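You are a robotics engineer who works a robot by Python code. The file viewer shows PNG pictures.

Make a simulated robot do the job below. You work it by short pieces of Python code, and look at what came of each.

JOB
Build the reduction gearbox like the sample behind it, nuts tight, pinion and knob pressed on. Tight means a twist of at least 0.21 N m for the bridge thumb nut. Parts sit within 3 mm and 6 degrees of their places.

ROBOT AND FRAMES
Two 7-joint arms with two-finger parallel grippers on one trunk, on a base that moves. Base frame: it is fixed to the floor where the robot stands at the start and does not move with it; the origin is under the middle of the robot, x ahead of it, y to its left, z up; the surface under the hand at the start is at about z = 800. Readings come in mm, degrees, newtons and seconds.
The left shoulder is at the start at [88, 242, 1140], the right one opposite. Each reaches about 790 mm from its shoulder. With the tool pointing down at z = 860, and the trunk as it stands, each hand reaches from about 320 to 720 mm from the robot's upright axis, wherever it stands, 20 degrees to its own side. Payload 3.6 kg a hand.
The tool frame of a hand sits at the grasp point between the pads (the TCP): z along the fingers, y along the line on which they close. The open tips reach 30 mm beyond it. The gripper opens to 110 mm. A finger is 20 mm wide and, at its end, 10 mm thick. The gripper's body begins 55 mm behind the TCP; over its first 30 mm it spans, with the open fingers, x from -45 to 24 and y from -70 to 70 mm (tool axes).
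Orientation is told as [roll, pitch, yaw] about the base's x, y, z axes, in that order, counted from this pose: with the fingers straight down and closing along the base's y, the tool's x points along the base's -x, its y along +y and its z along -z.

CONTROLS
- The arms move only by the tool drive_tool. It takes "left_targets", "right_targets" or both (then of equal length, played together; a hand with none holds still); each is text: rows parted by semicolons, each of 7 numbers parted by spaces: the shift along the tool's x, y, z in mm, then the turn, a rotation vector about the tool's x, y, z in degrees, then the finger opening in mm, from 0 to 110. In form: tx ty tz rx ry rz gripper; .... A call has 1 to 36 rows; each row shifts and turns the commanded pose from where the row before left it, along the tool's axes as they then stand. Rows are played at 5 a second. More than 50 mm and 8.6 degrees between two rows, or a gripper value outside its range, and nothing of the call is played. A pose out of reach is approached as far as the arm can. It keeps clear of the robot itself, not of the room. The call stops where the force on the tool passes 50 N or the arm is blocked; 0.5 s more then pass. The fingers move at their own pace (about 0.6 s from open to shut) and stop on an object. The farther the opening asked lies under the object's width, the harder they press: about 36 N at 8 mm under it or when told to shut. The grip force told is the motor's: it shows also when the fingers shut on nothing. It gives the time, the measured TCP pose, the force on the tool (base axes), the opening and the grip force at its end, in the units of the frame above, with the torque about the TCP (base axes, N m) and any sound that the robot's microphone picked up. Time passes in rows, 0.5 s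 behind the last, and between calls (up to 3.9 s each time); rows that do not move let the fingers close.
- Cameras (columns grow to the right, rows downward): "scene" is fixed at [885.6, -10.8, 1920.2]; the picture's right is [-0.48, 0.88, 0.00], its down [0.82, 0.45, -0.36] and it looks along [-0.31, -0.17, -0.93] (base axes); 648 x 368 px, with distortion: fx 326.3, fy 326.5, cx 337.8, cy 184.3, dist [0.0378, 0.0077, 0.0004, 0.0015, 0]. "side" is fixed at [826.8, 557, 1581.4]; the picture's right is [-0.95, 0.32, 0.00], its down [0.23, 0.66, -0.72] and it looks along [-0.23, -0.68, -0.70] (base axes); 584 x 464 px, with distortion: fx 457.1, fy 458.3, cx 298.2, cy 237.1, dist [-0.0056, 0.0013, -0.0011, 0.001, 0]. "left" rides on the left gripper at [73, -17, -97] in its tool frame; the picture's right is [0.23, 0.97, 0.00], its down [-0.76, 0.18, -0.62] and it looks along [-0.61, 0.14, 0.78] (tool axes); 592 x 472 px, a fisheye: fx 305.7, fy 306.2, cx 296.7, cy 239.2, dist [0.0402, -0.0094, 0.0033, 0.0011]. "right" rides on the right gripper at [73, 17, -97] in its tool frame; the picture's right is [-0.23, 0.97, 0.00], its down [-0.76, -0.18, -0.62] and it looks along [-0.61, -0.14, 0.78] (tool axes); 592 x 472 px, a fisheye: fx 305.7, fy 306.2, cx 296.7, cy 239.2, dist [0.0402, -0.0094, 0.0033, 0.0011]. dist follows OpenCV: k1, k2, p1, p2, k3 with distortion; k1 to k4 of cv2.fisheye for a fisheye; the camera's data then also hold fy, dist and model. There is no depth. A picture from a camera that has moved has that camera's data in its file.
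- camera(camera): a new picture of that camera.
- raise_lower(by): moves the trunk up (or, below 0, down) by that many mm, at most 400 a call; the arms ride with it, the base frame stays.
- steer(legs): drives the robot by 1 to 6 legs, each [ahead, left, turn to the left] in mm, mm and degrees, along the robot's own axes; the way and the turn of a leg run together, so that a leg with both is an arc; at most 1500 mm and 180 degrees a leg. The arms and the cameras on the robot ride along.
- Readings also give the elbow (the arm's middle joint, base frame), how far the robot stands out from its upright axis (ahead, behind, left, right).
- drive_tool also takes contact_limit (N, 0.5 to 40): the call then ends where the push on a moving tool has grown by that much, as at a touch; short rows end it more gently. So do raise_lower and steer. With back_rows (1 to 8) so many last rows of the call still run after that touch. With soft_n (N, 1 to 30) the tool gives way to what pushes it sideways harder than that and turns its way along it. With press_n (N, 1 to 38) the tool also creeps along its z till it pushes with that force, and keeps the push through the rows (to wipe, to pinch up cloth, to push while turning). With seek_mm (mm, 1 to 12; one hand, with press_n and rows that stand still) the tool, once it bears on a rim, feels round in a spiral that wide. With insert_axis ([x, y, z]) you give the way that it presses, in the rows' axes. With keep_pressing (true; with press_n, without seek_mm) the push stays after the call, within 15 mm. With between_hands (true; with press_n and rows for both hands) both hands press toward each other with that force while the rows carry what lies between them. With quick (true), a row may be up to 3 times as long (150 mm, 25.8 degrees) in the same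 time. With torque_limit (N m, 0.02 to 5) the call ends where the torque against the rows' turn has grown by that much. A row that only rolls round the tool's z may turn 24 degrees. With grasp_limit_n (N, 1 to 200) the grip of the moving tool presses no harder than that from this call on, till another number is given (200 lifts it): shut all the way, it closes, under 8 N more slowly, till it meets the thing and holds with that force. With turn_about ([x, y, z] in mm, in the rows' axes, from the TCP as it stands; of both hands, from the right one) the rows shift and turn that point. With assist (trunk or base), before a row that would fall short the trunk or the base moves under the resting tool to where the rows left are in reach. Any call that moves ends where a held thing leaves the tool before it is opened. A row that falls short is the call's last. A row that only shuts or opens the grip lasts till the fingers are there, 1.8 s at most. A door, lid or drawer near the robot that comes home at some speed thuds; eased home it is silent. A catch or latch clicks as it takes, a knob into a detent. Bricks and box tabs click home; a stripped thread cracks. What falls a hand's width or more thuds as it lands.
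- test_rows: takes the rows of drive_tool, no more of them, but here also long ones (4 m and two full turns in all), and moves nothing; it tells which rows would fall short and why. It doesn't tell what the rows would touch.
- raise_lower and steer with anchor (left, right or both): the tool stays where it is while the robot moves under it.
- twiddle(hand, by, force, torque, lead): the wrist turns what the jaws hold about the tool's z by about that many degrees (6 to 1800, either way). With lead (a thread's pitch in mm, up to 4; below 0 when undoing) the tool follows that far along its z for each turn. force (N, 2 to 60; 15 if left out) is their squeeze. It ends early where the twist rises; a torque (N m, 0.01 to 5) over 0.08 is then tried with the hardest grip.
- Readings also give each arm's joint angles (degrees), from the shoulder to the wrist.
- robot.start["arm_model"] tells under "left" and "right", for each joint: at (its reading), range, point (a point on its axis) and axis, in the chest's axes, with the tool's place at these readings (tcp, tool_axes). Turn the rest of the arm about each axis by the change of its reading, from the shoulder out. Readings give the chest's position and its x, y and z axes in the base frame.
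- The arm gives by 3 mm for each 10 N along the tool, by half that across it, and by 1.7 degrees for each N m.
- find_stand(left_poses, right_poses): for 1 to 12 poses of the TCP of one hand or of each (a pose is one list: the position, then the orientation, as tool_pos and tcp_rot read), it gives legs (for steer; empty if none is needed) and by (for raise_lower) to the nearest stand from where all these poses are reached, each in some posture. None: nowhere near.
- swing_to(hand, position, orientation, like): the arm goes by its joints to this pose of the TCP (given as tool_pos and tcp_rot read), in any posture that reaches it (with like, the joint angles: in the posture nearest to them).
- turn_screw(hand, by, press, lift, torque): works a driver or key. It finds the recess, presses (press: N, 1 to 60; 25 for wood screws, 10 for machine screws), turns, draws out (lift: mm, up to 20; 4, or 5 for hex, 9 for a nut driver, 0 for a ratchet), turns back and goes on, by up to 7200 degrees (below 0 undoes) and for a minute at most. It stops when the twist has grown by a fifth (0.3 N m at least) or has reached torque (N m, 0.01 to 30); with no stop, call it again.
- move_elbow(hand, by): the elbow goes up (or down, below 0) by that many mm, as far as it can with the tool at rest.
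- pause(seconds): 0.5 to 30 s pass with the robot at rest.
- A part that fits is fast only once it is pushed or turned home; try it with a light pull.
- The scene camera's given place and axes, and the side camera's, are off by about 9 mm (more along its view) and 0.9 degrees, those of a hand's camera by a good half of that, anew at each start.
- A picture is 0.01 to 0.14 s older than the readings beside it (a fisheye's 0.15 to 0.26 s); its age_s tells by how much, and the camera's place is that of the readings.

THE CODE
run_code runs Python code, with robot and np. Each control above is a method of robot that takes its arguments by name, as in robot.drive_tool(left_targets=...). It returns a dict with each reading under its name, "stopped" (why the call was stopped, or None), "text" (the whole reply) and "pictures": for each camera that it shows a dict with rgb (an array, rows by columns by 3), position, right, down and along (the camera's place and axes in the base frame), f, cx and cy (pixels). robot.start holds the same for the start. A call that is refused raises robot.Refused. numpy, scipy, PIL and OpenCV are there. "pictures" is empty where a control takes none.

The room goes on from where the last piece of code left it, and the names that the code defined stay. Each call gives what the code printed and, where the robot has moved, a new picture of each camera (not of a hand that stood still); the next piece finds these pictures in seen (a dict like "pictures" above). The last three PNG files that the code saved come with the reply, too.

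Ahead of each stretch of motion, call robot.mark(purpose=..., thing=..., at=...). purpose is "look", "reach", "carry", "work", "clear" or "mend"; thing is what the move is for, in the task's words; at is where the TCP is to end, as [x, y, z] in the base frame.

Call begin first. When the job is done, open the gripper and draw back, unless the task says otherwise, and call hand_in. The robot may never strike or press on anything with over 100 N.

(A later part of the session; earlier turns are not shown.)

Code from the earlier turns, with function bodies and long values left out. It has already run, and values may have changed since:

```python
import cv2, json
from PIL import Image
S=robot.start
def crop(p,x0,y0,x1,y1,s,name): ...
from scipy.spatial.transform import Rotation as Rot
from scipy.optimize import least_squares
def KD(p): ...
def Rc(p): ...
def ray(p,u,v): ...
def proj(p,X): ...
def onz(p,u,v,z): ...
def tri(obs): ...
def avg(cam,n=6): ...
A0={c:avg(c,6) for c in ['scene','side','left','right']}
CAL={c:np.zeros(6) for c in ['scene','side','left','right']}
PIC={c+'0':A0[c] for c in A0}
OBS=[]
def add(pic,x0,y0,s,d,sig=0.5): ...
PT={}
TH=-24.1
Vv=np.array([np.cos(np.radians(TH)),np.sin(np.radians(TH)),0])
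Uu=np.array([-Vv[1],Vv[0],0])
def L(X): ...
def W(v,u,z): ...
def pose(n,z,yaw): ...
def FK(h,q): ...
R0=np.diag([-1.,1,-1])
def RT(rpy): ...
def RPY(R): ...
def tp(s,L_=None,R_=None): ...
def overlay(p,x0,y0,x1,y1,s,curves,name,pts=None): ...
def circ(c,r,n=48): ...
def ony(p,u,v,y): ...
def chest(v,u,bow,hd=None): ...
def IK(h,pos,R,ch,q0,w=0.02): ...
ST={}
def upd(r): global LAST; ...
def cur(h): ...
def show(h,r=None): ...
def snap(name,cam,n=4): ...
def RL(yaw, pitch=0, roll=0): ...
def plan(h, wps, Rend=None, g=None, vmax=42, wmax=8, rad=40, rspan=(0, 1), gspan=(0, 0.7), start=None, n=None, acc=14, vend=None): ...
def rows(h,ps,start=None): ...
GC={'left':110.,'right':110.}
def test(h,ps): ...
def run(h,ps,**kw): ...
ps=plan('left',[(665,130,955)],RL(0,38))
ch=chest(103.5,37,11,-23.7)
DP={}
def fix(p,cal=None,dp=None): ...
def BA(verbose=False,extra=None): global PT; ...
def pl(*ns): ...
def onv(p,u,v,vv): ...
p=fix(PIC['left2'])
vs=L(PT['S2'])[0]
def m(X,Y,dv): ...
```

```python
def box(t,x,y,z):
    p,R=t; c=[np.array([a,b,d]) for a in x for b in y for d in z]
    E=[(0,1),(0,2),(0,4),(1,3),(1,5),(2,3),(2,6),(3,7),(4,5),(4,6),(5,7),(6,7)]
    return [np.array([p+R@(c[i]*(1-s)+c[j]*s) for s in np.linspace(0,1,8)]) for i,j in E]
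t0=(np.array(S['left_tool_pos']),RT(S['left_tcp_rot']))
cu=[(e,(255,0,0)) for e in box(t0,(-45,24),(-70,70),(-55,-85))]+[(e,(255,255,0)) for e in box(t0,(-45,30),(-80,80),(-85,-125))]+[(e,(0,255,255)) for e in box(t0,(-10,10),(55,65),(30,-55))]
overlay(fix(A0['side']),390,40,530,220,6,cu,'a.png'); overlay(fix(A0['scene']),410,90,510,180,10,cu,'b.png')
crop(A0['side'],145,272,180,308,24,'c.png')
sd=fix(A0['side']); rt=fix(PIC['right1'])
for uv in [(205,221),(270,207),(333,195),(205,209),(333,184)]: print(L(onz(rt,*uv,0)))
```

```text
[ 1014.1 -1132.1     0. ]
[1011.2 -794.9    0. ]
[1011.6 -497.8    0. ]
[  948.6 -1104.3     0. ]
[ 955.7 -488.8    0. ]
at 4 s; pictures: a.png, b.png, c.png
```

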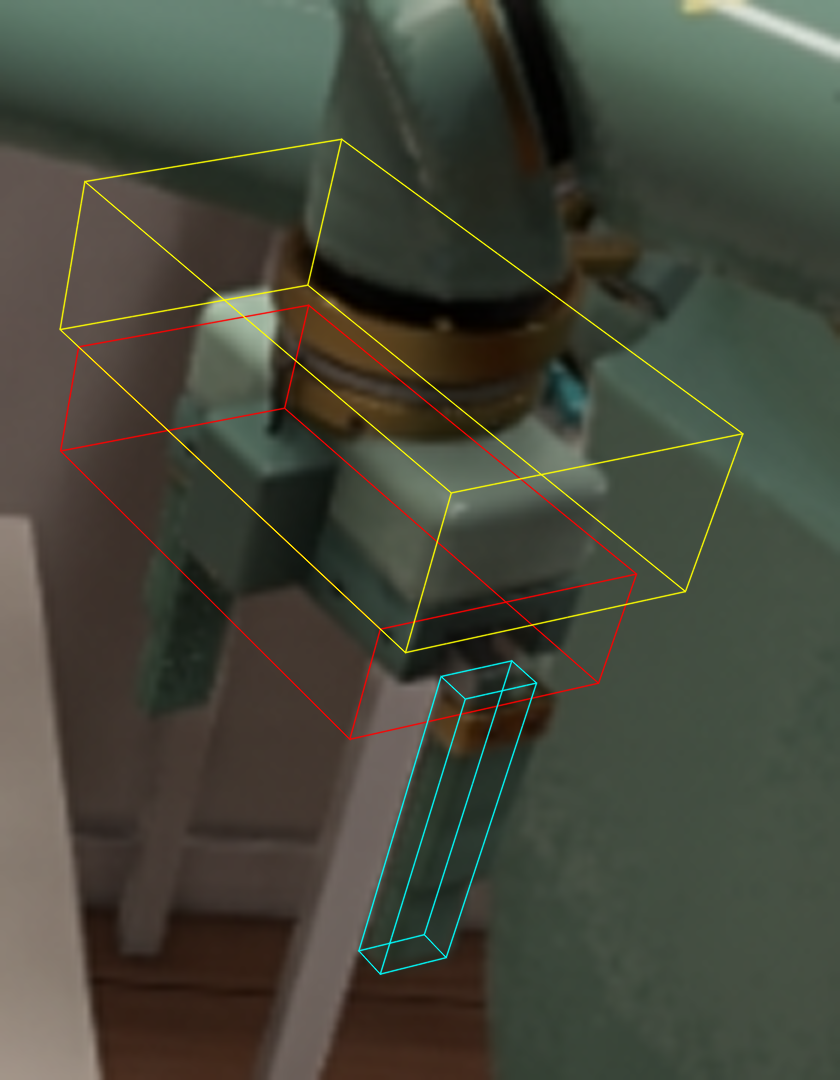

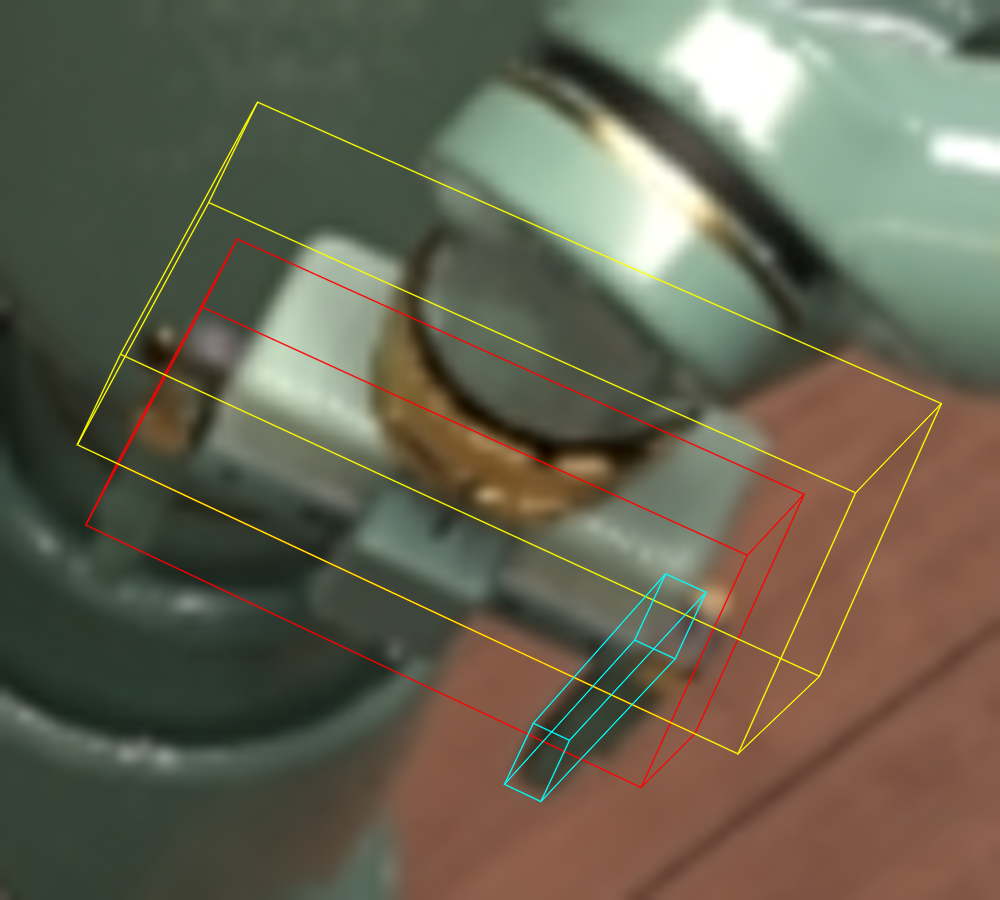

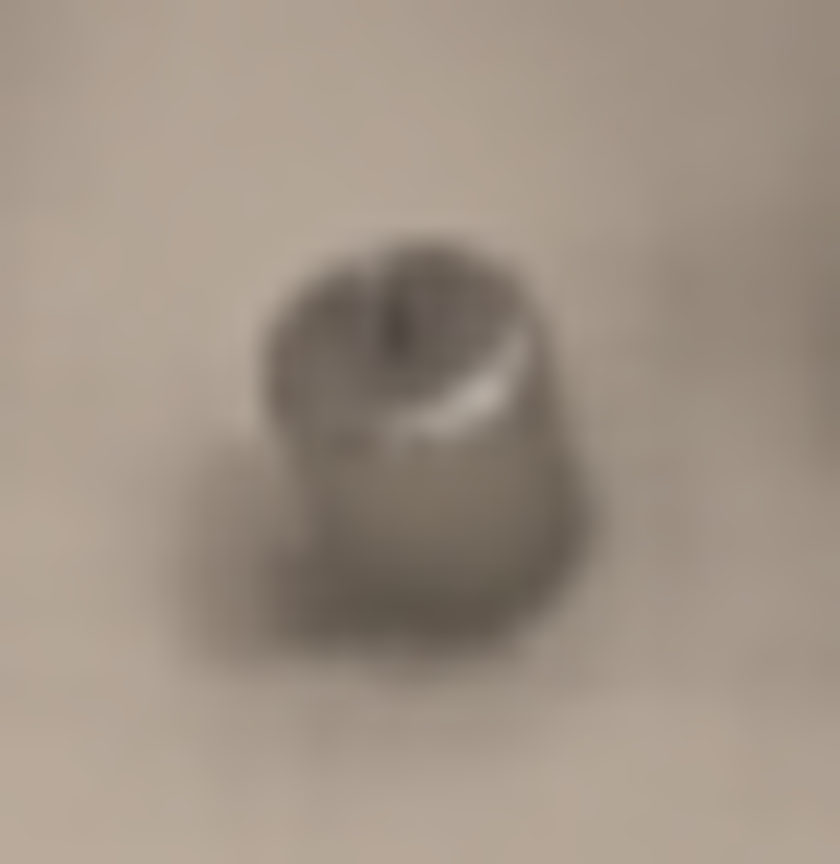

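```python
q=snap('side2','side')
crop(q,390,60,584,330,4,'a.png')
def onu(p,u,v,uu):
    d=ray(p,u,v); t=(uu-p['position']@Uu)/(d@Uu); return L(p['position']+t*d)
for uv in [(452,105),(446,160),(438,215),(437,245),(443,265),(462,285)]:
    X=onu(sd,*uv,20); a=np.radians(11); dx,dz=X[0]-103.5,X[2]-787
    cx,cz=dx*np.cos(a)-dz*np.sin(a),dx*np.sin(a)+dz*np.cos(a); b=np.radians(32)
    print(X,'chest',round(cx),round(cz),'bowed',round(103.5+cx*np.cos(b)+cz*np.sin(b)),round(787-cx*np.sin(b)+cz*np.cos(b)))
for bow in [26,28,30,32]:
    print(bow,round(363*(np.cos(np.radians(bow))-np.cos(np.radians(11)))),IK('left',W(865.5,252,851),RL(-105),chest(103.5,37,bow,-23.7),[111,23,-79,55,113,-109,-24]))
```

```text
[ 297.3   20.  1152.6] chest 121 396 bowed 415 1059
[ 280.2   20.  1026.6] chest 128 269 bowed 354 947
[263.8  20.  872.6] chest 141 115 bowed 284 809
[245.   20.  773.9] chest 141 14 bowed 231 724
[214.4  20.  702.4] chest 125 -62 bowed 177 668
[147.  20. 628.] chest 73 -148 bowed 87 623
26 -30 (array([ 106.4,   12.6,  -78.2,   33.5,  110.4, -106.1,  -51.6]), np.float64(0.01900114481636635), array([ 585.4,  322.7, 1060. ]))
28 -36 (array([ 107.9,   17. ,  -77.7,   42.9,  111.4, -108.4,  -45.6]), np.float64(0.008678990527765893), array([ 592. ,  346.1, 1051.7]))
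30 -42 (array([ 109.7,   20.2,  -77.4,   50. ,  112.6, -110.3,  -41. ]), np.float64(0.004281299472150711), array([ 598.4,  363.5, 1044.6]))
32 -48 (array([ 111.7,   22.9,  -77.3,   55.9,  113.9, -112.1,  -37. ]), np.float64(0.0018472576156299012), array([ 604.8,  377.6, 1038.3]))
at 4 s; pictures: a.png
```

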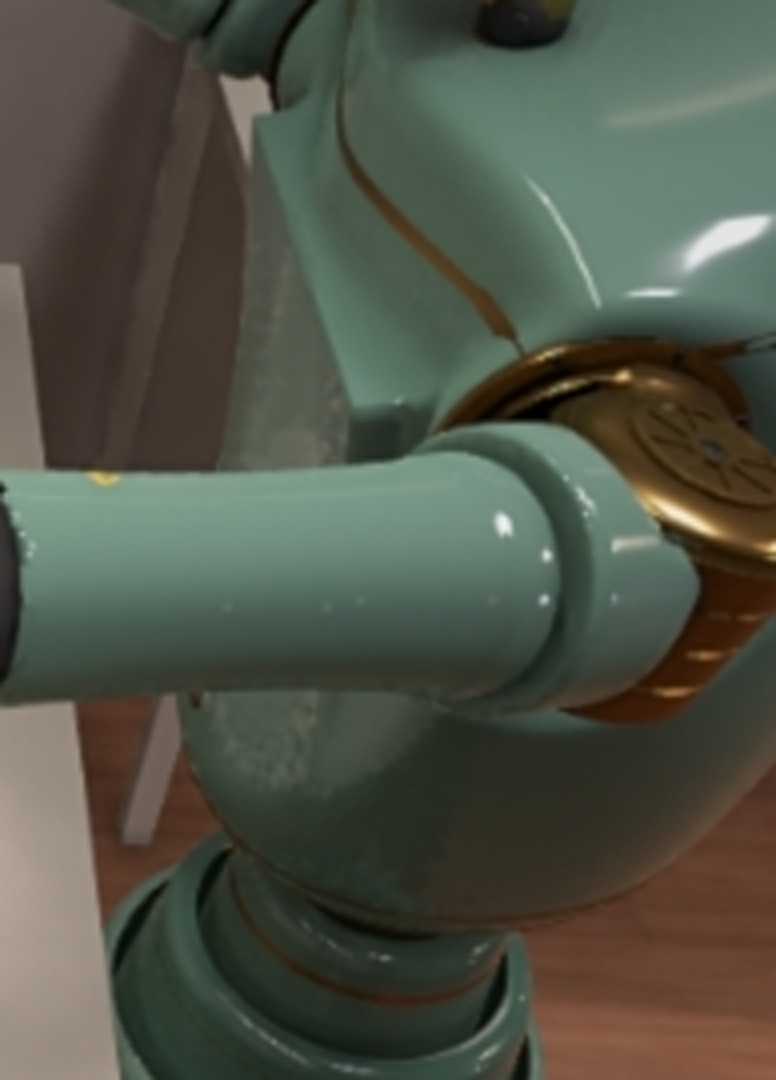

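```python
robot.mark(purpose='reach',thing='motor',at=W(865.5,252,851).tolist())
r=upd(robot.raise_lower(by=-38)); show('left'); show('right'); print(L(r['chest position']),r['chest axes'],r['trunk travel left (down, up)'])
ps=plan('left',[(680,290,975),(845,300,945),(865,256,895)],RL(-100),g=46,rad=70,rspan=(0.03,0.85))
print(np.round([L(p[0]) for p in ps]))
test('left',ps)
```

```text
left t 5.4 L [659.98, 121.59, 916.9] rot [11.4, -36.4, -18.8] F [-0.8, 0.4, -0.2] T [0.0, 0.02, 0.0] open 109.6 gf 0.1 q [104.0, 29.0, -96.0, 115.0, 80.0, -100.0, 106.0] stop None
right t 5.4 L [372.27, -516.29, 1072.8] rot [0.0, -0.1, 0.2] F [0.1, 0.2, 0.5] T [0.0, 0.0, 0.01] open 109.9 gf 0.1 q [117.0, 8.0, 66.0, 112.0, 21.0, 132.0, 7.0] stop None
[ 189.9   35.2 1104.4] [[0.8903, -0.3921, -0.2316], [0.403, 0.9152, 0.0002], [0.2119, -0.0935, 0.9728]] [-218.0, 545.0]
[[661. 130. 920.]
 [663. 144. 925.]
 [665. 166. 932.]
 [668. 191. 941.]
 [671. 216. 950.]
 [676. 241. 958.]
 [687. 265. 964.]
 [706. 283. 967.]
 [731. 292. 965.]
 [757. 295. 961.]
 [783. 296. 956.]
 [809. 295. 949.]
 [832. 289. 937.]
 [854. 275. 917.]
 [862. 262. 901.]
 [865. 256. 895.]]
16 rows: left hand would fall short: row 13, 14, 15 (row 13: the arm is stretched; short by 17.0 mm and 5.0 degrees; the last pose is in reach with the trunk moved by -200.0 mm; with assist the robot looks for a place from which the rows are in reach)
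at 5 s; pictures: scene, right, left, side
```

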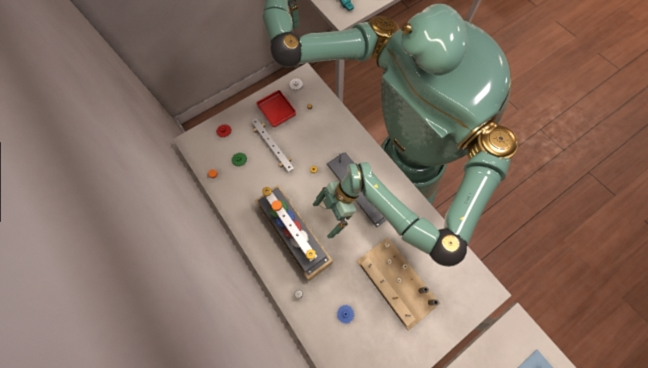

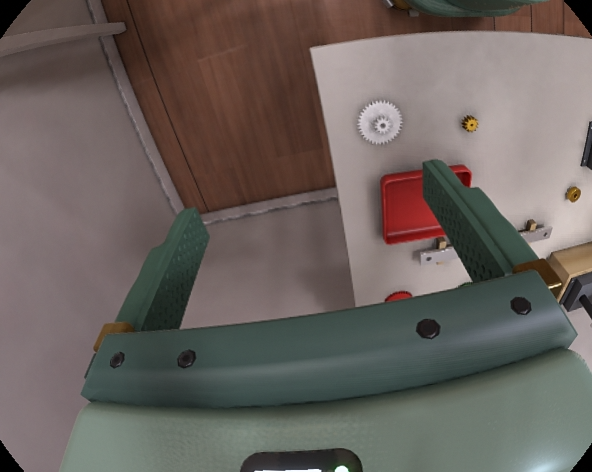

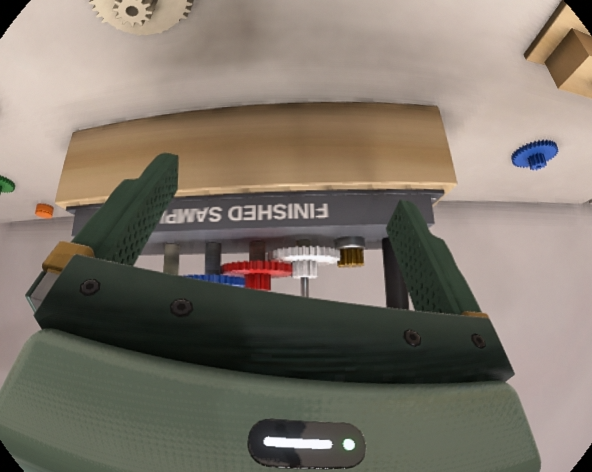

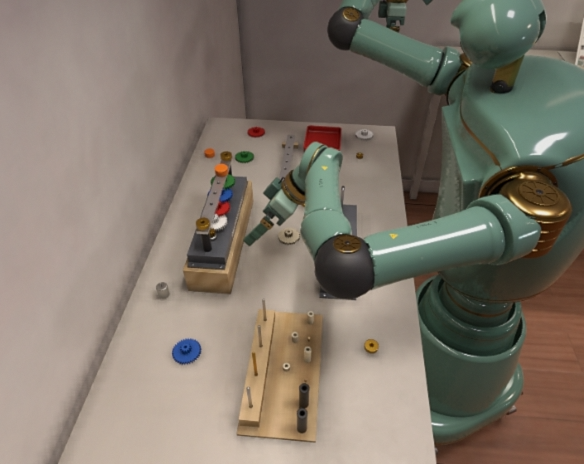

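```python
def chest(v,u,dz,hd):
    bow=10.95-0.064*dz; R=Rot.from_euler('ZY',[hd,bow],degrees=True).as_matrix()
    c=W(v,u,1143.5+dz)+Rot.from_euler('z',hd,degrees=True).apply([369*np.sin(np.radians(bow)),0,0]); return c,R
print(L(chest(103.5,37,-38,-23.7)[0]))
X,e=tri([(fix(A0['scene']),347,5),(fix(A0['side']),484,105)]); print(L(X),e)
for t in [22,25,28,32]:
    ch=chest(103.5,37,-38,-23.7-t)
    print(t,IK('left',W(865.5,252,851),RL(-100),ch,[105,23,-85,55,113,-105,-24])[:2],IK('left',W(865.5,256,900),RL(-100),ch,[105,23,-85,55,113,-105,-24])[:2],IK('left',W(770,296,960),RL(-90),ch,[105,23,-85,55,113,-105,-24])[:2])
print(IK('left',W(770,296,960),RL(-90),chest(103.5,37,-38,-23.7),[105,23,-85,55,113,-105,-24]))
ps=plan('left',[(680,290,975),(765,296,960)],RL(-90),g=60,rad=70,rspan=(0.03,1),gspan=(0,1))
test('left',ps)
crop(snap('side3','side'),360,0,584,200,4,'a.png')
crop(A0['scene'],300,0,420,60,8,'b.png')
```

```text
[ 188.9   37.6 1105.5]
[   7.5 -630.8  817.3] [array([-0.4,  0.6]), array([ 0.8, -0.4])]
22 (array([  93.7,   44.7,  -82. ,   42.8,  116.9, -103.7,  -48. ]), np.float64(0.005458727646317247)) (array([  98.9,   46.1,  -81.8,   44.8,  120.5, -111.2,  -43.9]), np.float64(0.003995187365225512)) (array([ 109.2,   69.6,  -89. ,   82.9,  131.8, -119.3,  -14.4]), np.float64(0.008054300745463027))
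25 (array([  93.2,   51.4,  -82.6,   48.5,  117.8, -103.1,  -46.4]), np.float64(0.0038567942195487388)) (array([  98.6,   52.8,  -82.5,   50.1,  121.4, -110.9,  -42.3]), np.float64(0.0030173727272612043)) (array([ 108.9,   75.1,  -88.1,   85.4,  131.9, -120.3,  -13.9]), np.float64(0.008658736836599217))
28 (array([  92.7,   57.7,  -83.3,   53.1,  118.6, -102.2,  -45.5]), np.float64(0.00433777073360461)) (array([  98.4,   59. ,  -83.2,   54.5,  122.1, -110.4,  -41.4]), np.float64(0.0037587426789749425)) (array([ 108.2,   80.5,  -86.8,   87.6,  132.1, -121.3,  -13.6]), np.float64(0.009198616155402522))
32 (array([  92.3,   65.6,  -84.7,   57.9,  119.7, -100.6,  -45.2]), np.float64(0.005678227740966147)) (array([  98.3,   66.9,  -84.2,   59.1,  123. , -109.5,  -41. ]), np.float64(0.005095325192751719)) (array([ 106.7,   87.5,  -84.7,   89.9,  132.4, -122.4,  -13.8]), np.float64(0.009794328047305451))
(array([ 106.4,   25.7,  -85.3,   51.2,  128.6, -118.8,  -24.7]), np.float64(0.003344029691646154), array([ 498.4,  391. , 1119. ]))
14 rows: every row is in reach
at 5 s; pictures: scene, side, a.png, b.png
```

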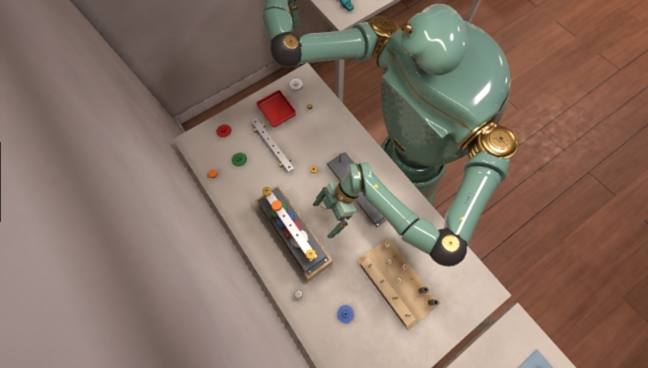

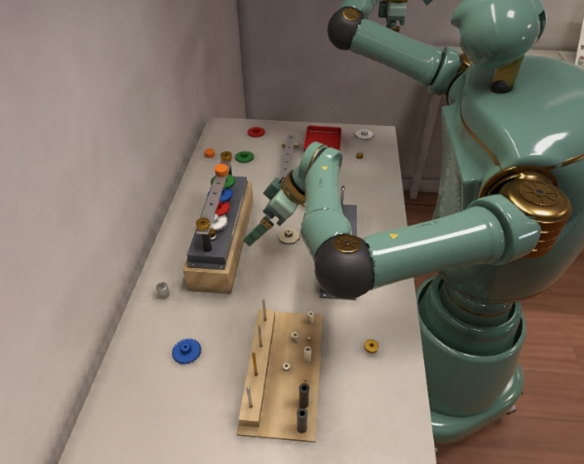

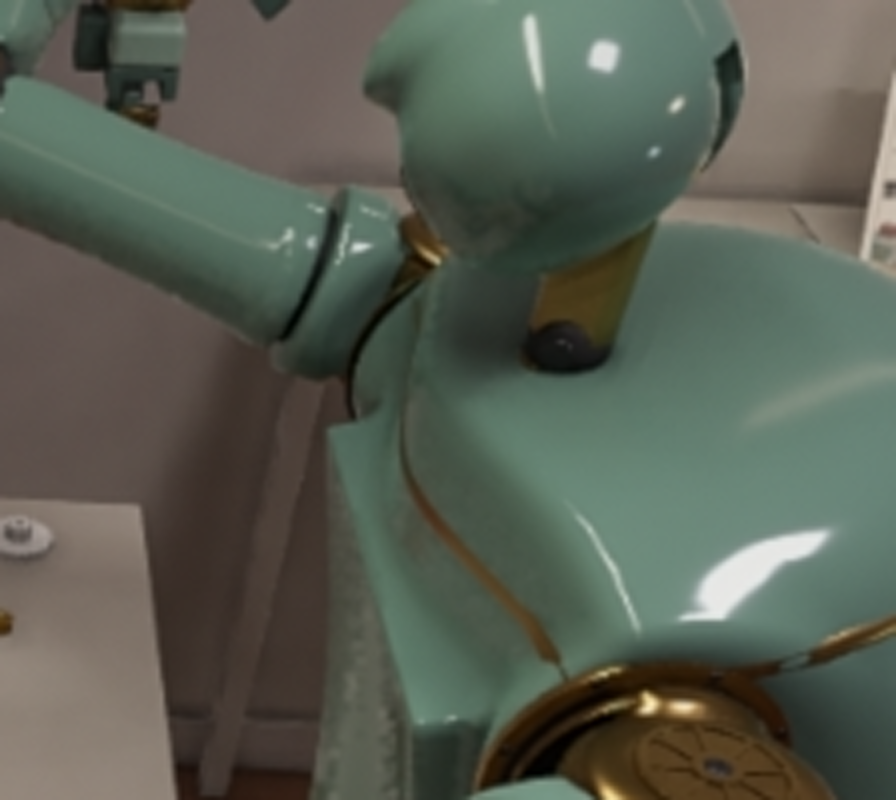

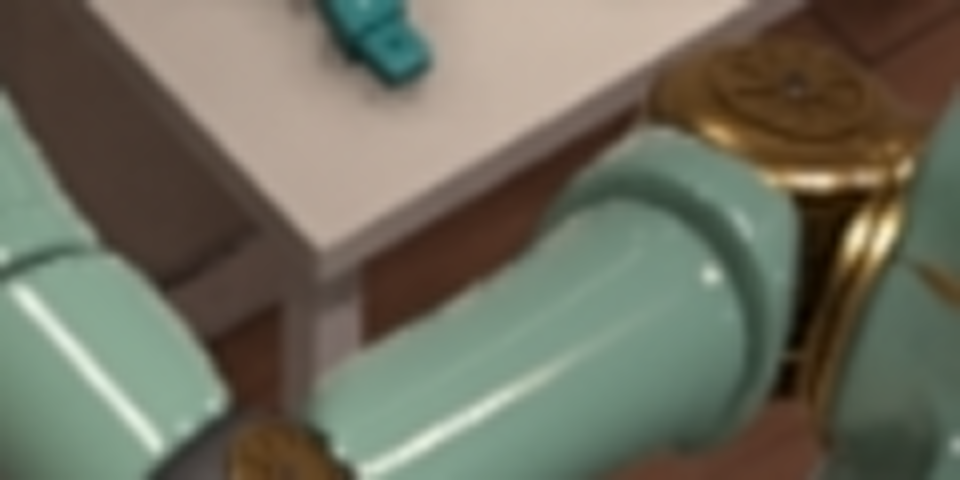

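```python
robot.mark(purpose='reach',thing='motor',at=W(865.5,252,851).tolist())
run('left',ps)
snap('left3','left',3)
r=upd(robot.steer(legs=[[0,0,-22]],anchor='left')); show('left'); print(r['robot x, y, heading'],r['stopped'])
ps=plan('left',[(850,290,935),(865,262,890)],RL(-100),g=44,rad=50)
test('left',ps)
```

```text
left t 8.6 L [762.71, 295.28, 959.6] rot [-0.1, 0.1, -89.9] F [-0.1, -0.5, -0.5] T [0.03, -0.02, 0.01] open 60.0 gf 0.1 q [107.0, 28.0, -85.0, 55.0, 129.0, -119.0, -22.0] stop None
  >> ["left joints allow a turn about the tool's z of: [170.0, -220.0]"]
left t 12.2 L [764.05, 294.01, 961.2] rot [0.2, 0.2, -90.2] F [-0.3, 0.4, 0.3] T [-0.0, -0.02, 0.02] open 60.0 gf 0.1 q [107.0, 71.0, -85.0, 86.0, 132.0, -121.0, -12.0] stop None
[110.8, -7.2, -46.1] None
7 rows: every row is in reach
at 12 s; pictures: scene, right, left, side
```

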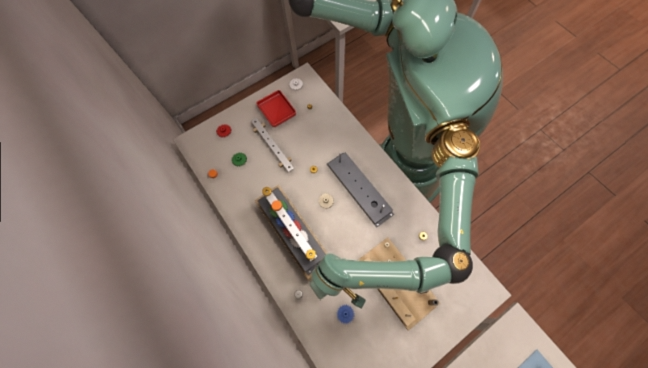

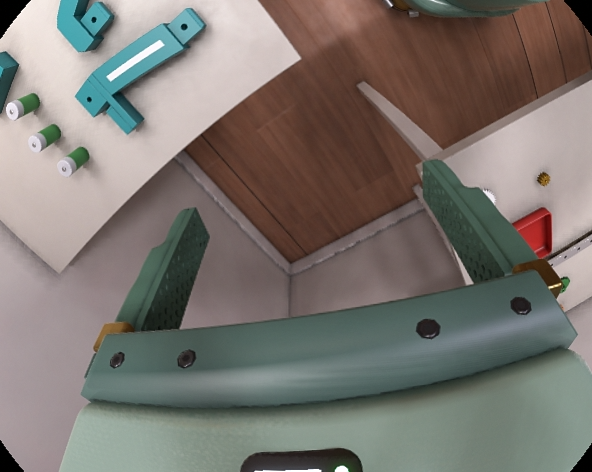

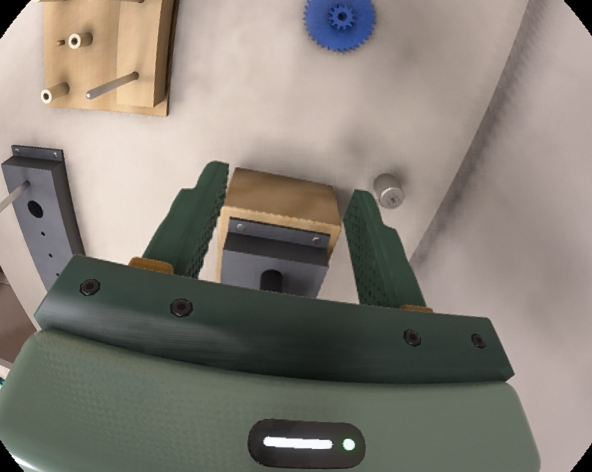

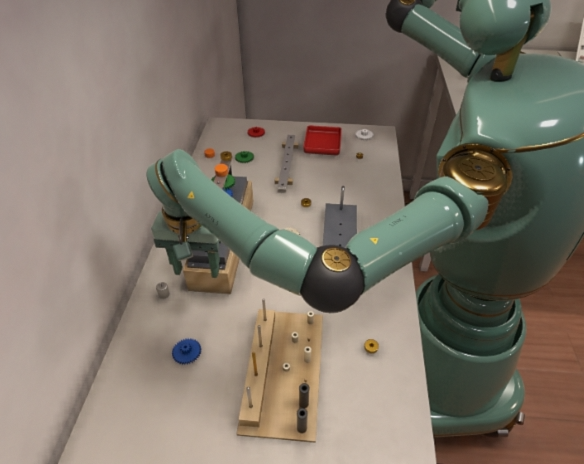

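```python
q=snap('left4','left',6)
crop(q,0,0,200,290,4,'a.png')
crop(q,290,0,430,230,5,'b.png')
def tile(cs,name):
    H=max(c.shape[0] for c in cs); Image.fromarray(np.hstack([np.pad(c,((0,H-c.shape[0]),(0,6),(0,0))) for c in cs])).save(name)
def cr(p,x0,y0,x1,y1,s): return cv2.resize(np.ascontiguousarray(p['rgb'][y0:y1,x0:x1]),None,fx=s,fy=s,interpolation=cv2.INTER_CUBIC)
tile([cr(PIC['left0'],150,145,190,205,8),cr(PIC['left0'],380,190,420,250,8),cr(q,200,150,240,210,8),cr(q,336,180,376,240,8)],'c.png')
p=fix(q)
for n in ['sp1','sp2','r1t','r1b','hm','h1','h2','h3','blue','motor','sAb']: print(n,proj(p,PT[n])[0])
```

```text
sp1 [44.5 97.9]
sp2 [72.6 42.6]
r1t [88.5 97.9]
r1b [134.1  77.2]
hm [ 34.  211.5]
h1 [ 42.2 235.4]
h2 [ 49.6 257.3]
h3 [ 57.4 276.3]
blue [342.3  17.6]
motor [391.  200.8]
sAb [ 27.  184.2]
at 12 s; pictures: a.png, b.png, c.png
```

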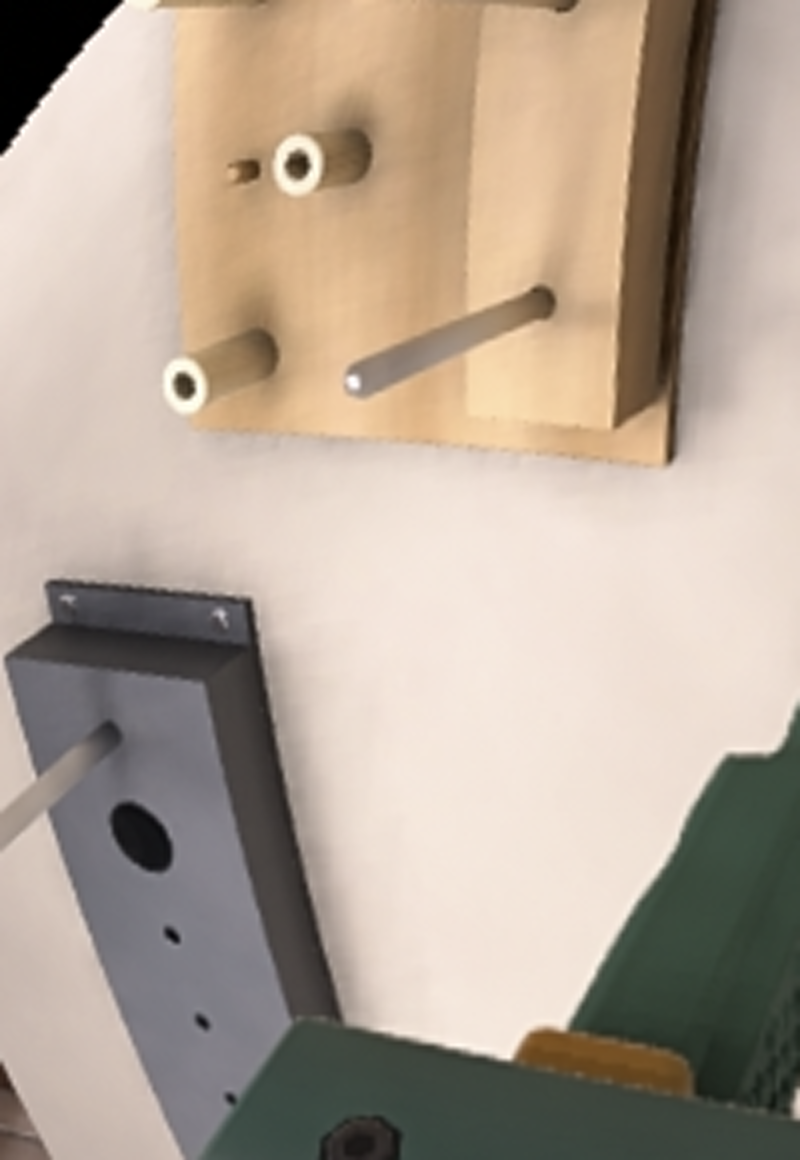

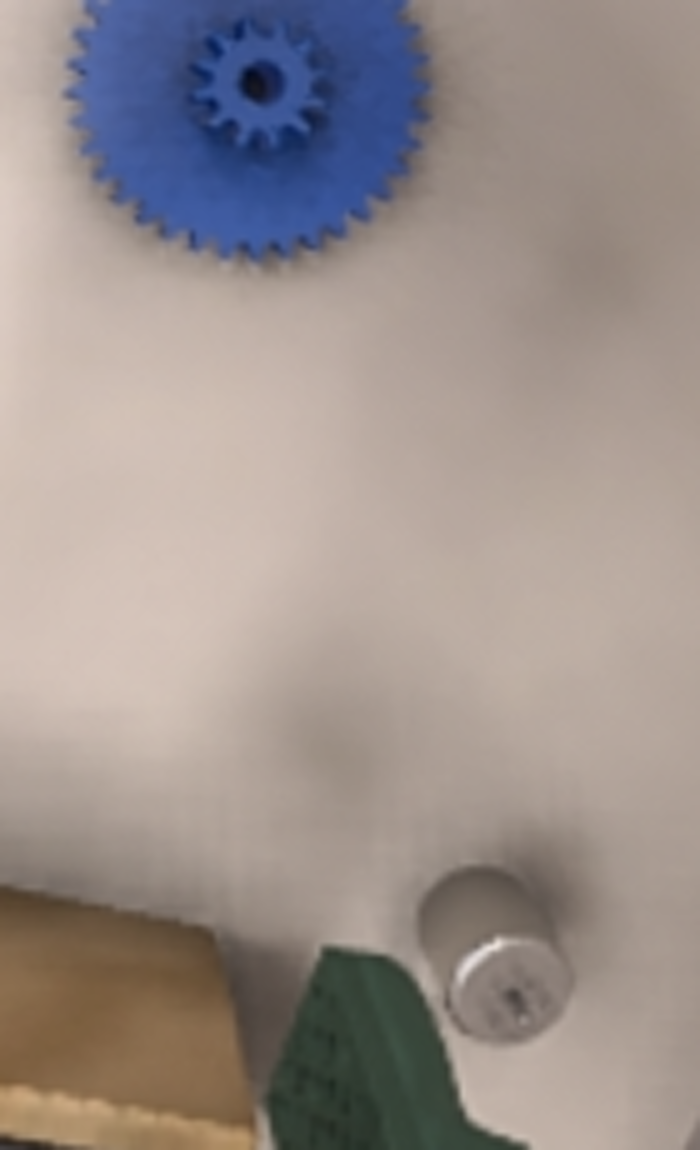

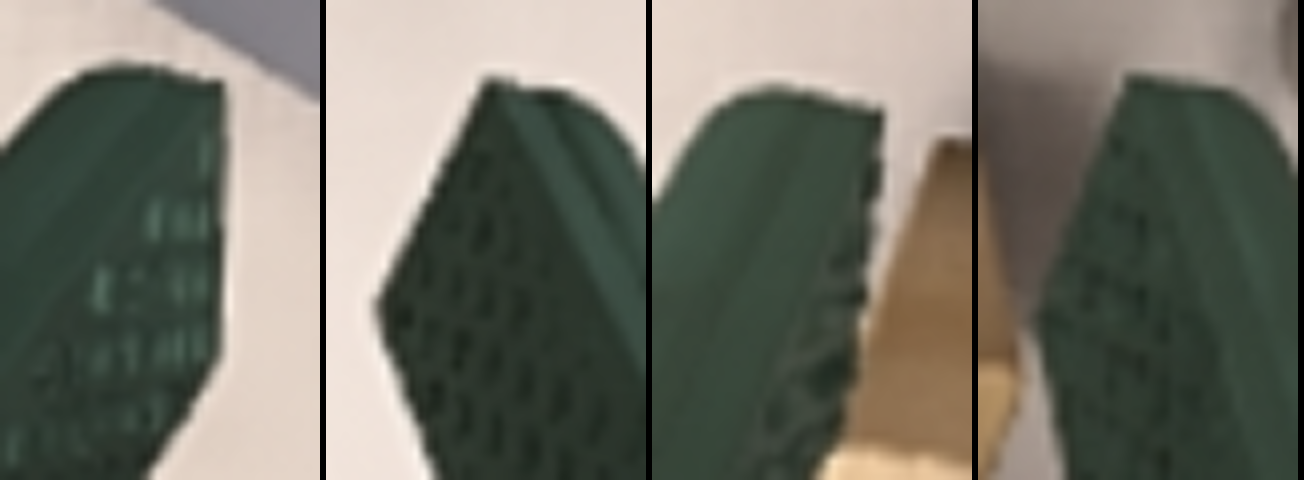

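```python
add('left4',0,0,4,dict(sp1=(184,384),sp2=(298,164),r1t=(357,381),r1b=(541,301),hm=(141,836),h1=(172,934),h2=(202,1021),h3=(231,1099)),sig=.4)
add('left4',290,0,5,dict(blue=(262,82),motor=(511,992)),sig=.5)
for h in ['left','right']: PIC[h+'0']['tcp']=(np.array(S[h+'_tool_pos']),RT(S[h+'_tcp_rot']))
def mount(h):
    a=[];b=[]
    for n,p in PIC.items():
        if p['cam']==h:
            t=p['tcp']; a.append(t[1].T@(p['position']-t[0])); b.append(t[1].T@Rc(p))
    R=Rot.from_matrix(b).mean().as_matrix(); p=dict(PIC[h+'0']); p['name']=None
    p['position']=np.mean(a,0); p['right'],p['down'],p['along']=R.T; return p
def px(x0,y0,s,X,Y): return (x0+(X+.5)/s-.5,y0+(Y+.5)/s-.5)
FO={'left':[((1,-54.8),px(150,145,8,226,82)),((-1,-54.8),px(150,145,8,222,358)),((1,54.8),px(380,190,8,160,76)),((-1,54.8),px(380,190,8,49,303)),((1,-30),px(200,150,8,234,108)),((1,30),px(336,180,8,148,73)),((-1,30),px(336,180,8,58,310))],'right':[]}
ML=mount('left'); print(ML['position'])
def fres(h,M,cal,w=10,z=30,dl=0):
    p=fix(M,cal,np.zeros(6)); return (proj(p,[[a*w,b+np.sign(b)*dl,z] for (a,b),uv in FO[h]])-np.array([uv for _,uv in FO[h]]))
print(fres('left',ML,CAL['left']))
BA(True); pl('motor','hm','h1','h4','blue')
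print(fres('left',ML,CAL['left']))
s=least_squares(lambda x:np.r_[fres('left',ML,x[:6],x[6],30,x[7]).ravel()/.3,x[:3]/3,x[3:6]/.35,x[7]/.5],np.r_[CAL['left'],10,0]); print(np.round(s.x,2).tolist(),np.round(s.fun*.3,1))
```

```text
[ 73.2 -16.8 -97.1]
[[ 1.1  1.5]
 [ 1.   2.7]
 [-3.  -0.1]
 [-3.4  2.1]
 [ 0.5  1.4]
 [-2.5 -0.1]
 [-3.2  2.7]]
scene [12.48, -0.3, 8.45, -0.15, 0.29, -0.68]
side [0.46, -1.39, -8.8, -0.17, 0.38, 0.21]
left [5.92, 1.9, -2.95, 0.0, -0.15, 0.32]
right [-1.34, -0.91, 0.63, 0.2, -0.19, -0.23]
left0 [-0.3, -0.08, -0.05, 0.07, -0.04, 0.03]
right0 [-0.02, -0.03, -0.03, 0.01, -0.01, -0.01]
left1 [0.49, 0.24, -0.05, -0.07, 0.07, 0.01]
left2 [-0.09, -0.16, -0.22, 0.02, -0.02, -0.0]
left4 [-0.01, -0.04, 0.37, -0.02, -0.01, -0.02]
resid []
motor [866.8, 254.2, 831.9]; hm [490.5, 164.7, 825.4]; h1 [490.7, 128.9, 825.6]; h4 [490.1, 20.7, 826.1]; blue [783.3, 387.4, 816.7]; 
[[-1.3  1.3]
 [-1.3  2.3]
 [-5.5 -0.3]
 [-5.8  1.9]
 [-2.2  1.1]
 [-5.2 -0.3]
 [-5.9  2.5]]
[3.17, 1.73, -0.46, -0.19, 0.09, 0.36, 9.27, 0.35] [ 0.   0.2 -0.1 -0.5 -0.1 -0.2  0.1  0.1  0.1  0.3  0.2 -0.4 -0.2  0.5  0.3  0.2 -0.  -0.2  0.1  0.3  0.2]
at 12 s; pictures: none, as the robot has not moved
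```

```python
MR=mount('right')
def EX(P,C):
    r=[fres('left',ML,C['left'],9.3,30,0.2).ravel()/.4]
    if FO['right']: r.append(fres('right',MR,C['right'],9.3,30,0.2).ravel()/.4)
    hs=[P[n] for n in['h1','h2','h3','h4','hm']]
    r.append(np.array([h[2]-hs[0][2] for h in hs[1:]])/.1)
    return np.concatenate(r)
BA(True,EX); pl('motor','hm','h1','h2','h3','h4','blue','sp1','r1t')
print(fres('left',ML,CAL['left'],9.3,30,.2))
```

```text
scene [12.68, -1.02, 14.82, -0.18, 0.24, -0.67]
side [0.64, -2.55, -1.91, -0.21, 0.36, 0.23]
left [3.75, 2.48, -0.02, 0.12, -0.12, 0.37]
right [-0.99, -1.12, 3.08, 0.24, -0.17, -0.17]
left0 [-0.6, -0.24, 0.04, 0.09, -0.08, 0.05]
right0 [0.02, -0.03, -0.08, 0.01, -0.01, -0.01]
left1 [0.31, 0.61, -0.21, -0.03, 0.11, 0.02]
left2 [0.0, 0.09, -0.36, 0.03, 0.0, -0.0]
left4 [0.27, -0.41, 0.77, -0.06, 0.01, -0.05]
resid [('side0', 'S1', [-0.0, -1.1])]
motor [865.4, 252.1, 831.2]; hm [491.4, 163.5, 825.2]; h1 [491.5, 127.8, 825.2]; h2 [491.1, 91.8, 825.2]; h3 [491.0, 56.1, 825.2]; h4 [491.1, 20.0, 825.2]; blue [782.2, 384.7, 816.8]; sp1 [546.6, 297.8, 832.9]; r1t [636.3, 317.2, 893.3]; 
[[ 0.1  0.2]
 [-0.  -0.4]
 [-0.1 -0.3]
 [ 0.1  0.3]
 [ 0.2  0.2]
 [-0.1 -0.6]
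 [-0.4  0.6]]
at 12 s; pictures: none, as the robot has not moved
```

```python
def tcam(h): return fix(ML if h=='left' else MR,CAL[h],np.zeros(6))
def best(h,p):
    # mean of the TCP reading and of the camera's reading
    M=ML if h=='left' else MR; t=p['tcp']
    R2=Rc(p)@Rc(M).T; R=Rot.from_matrix([t[1],R2]).mean().as_matrix()
    return (t[0]+p['position']-R@M['position'])/2,R
run('left',plan('left',[(850,290,935),(865.4,252.1,882)],RL(-100),g=40,rad=50))
q=snap('left5','left',4)
p=fix(q); c=PT['motor'].copy()
overlay(p,220,120,380,280,6,[(circ([c[0],c[1],826],10.5),(255,0,0)),(circ([c[0],c[1],800],10.5),(255,255,0))],'a.png');
```

```text
left t 14.3 L [865.65, 254.45, 881.8] rot [0.2, -0.3, -100.0] F [0.3, 0.6, -0.2] T [-0.01, 0.01, 0.01] open 40.1 gf 0.2 q [96.0, 47.0, -79.0, 46.0, 118.0, -109.0, -44.0] stop None
  >> ["left joints allow a turn about the tool's z of: [130.0, -220.0]"]
at 14 s; pictures: scene, left, side, a.png
```

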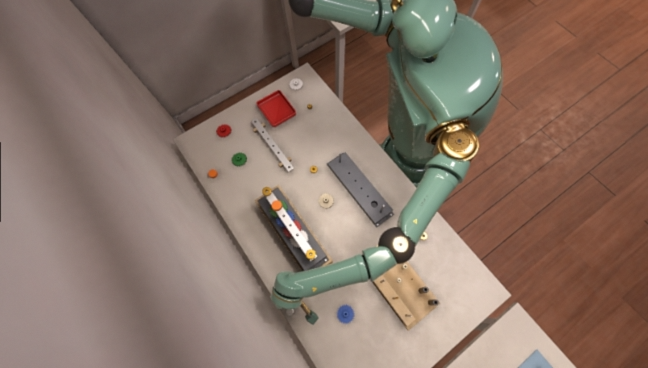

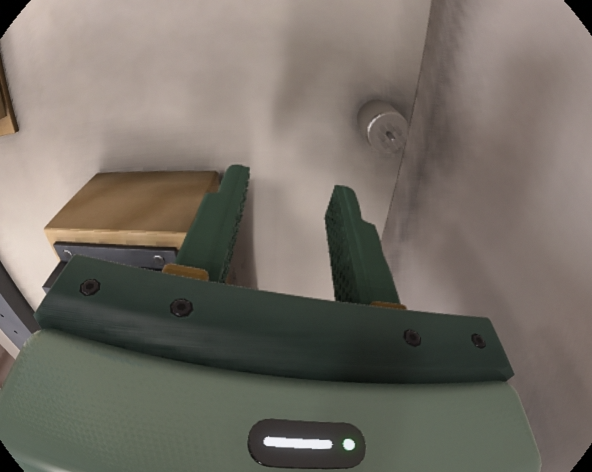

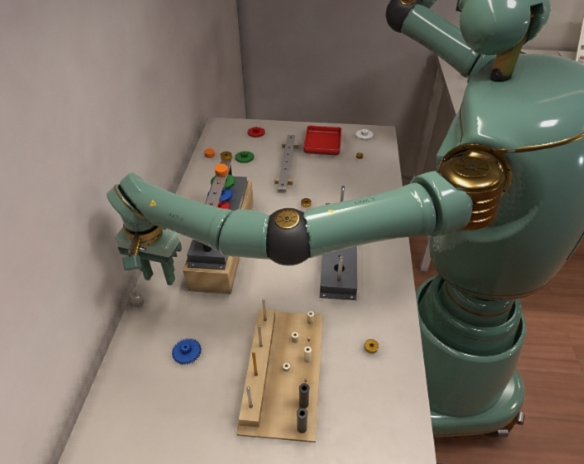

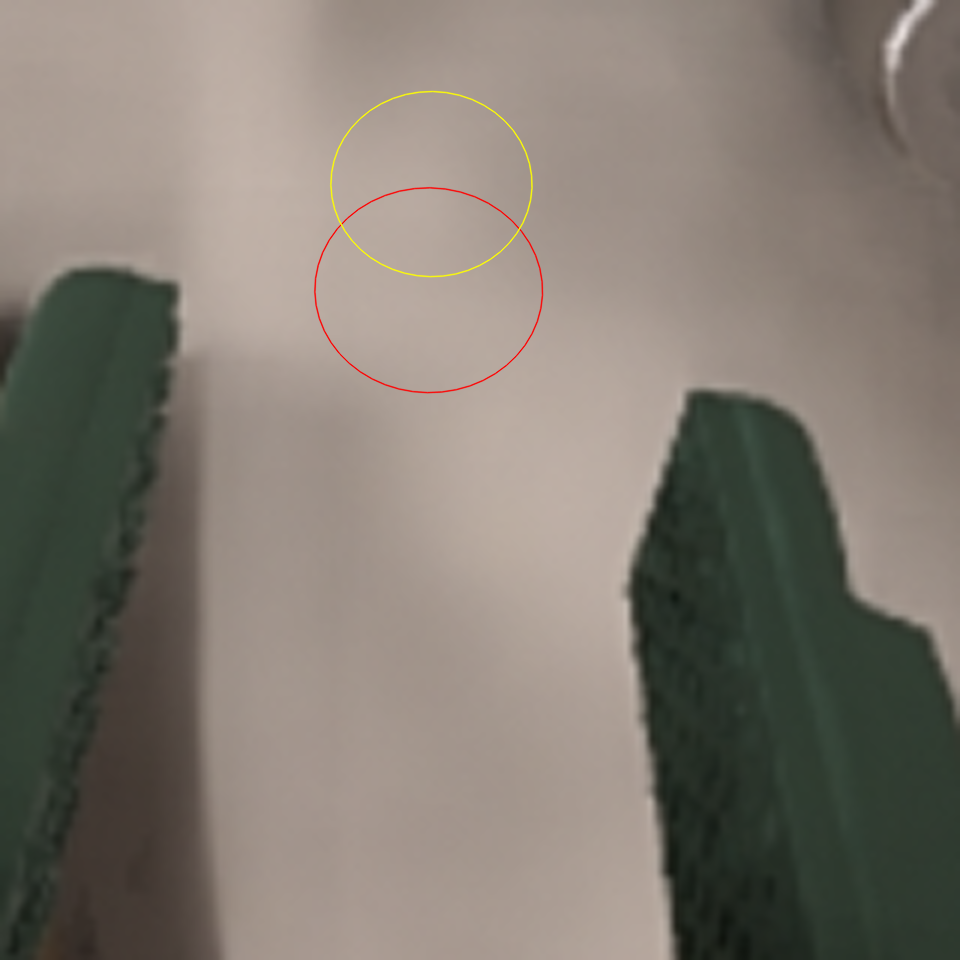

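```python
print(LAST['text'])
q=snap('left5','left',6); s5=snap('side5','side',6); c5=snap('scene5','scene',6)
crop(q,340,85,430,175,10,'a.png')
tile([cr(s5,115,275,165,325,10),cr(c5,265,285,315,335,10)],'b.png')
p=fix(q); print(L(onz(p,386,131,826)), [L(onz(p,*uv,800)) for uv in [(432,5),(412,125),(388,220)]])
```

```text
t: 14.3
left_tool_pos: [894.1, -121.2, 881.8]
left_tcp_rot: [0.2, -0.3, -124.1]
left_wrist_force: [0.5, 0.4, -0.2]
left_torque: [-0.01, 0.01, 0.01]
left_opening: 40.1
left_grasp_force: 0.2
left_joint angles: [95.9, 46.8, -79.4, 46.1, 118.2, -109.3, -44.3]
left_elbow: [666.3, 59.7, 1075.4]
right_tool_pos: [-100.7, -584.0, 1072.2]
right_tcp_rot: [0.0, 0.1, -45.7]
right_wrist_force: [0.4, 0.2, 0.3]
right_torque: [0.05, 0.02, 0.01]
right_opening: 109.9
right_grasp_force: 0.0
right_joint angles: [116.4, 7.5, 66.6, 111.9, 21.0, 131.9, 7.1]
right_elbow: [164.1, -509.2, 1185.0]
left joints allow a turn about the tool's z of: [130.0, -220.0]
trunk travel left (down, up): [-218.0, 546.0]
robot x, y, heading: [110.8, -7.2, -46.0]
stands out: [684.0, 321.0, 580.0, 621.0]
chest position: [169.8, -71.3, 1105.0]
chest axes: [[0.6777, -0.6978, -0.2317], [0.7174, 0.6967, -0.0001], [0.1615, -0.1662, 0.9728]]
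[914.8 277.7 826. ] [array([938.6, 349.8, 800. ]), array([939.5, 275.5, 800. ]), array([938.9, 202.4, 800. ])]
at 14 s; pictures: a.png, b.png
```

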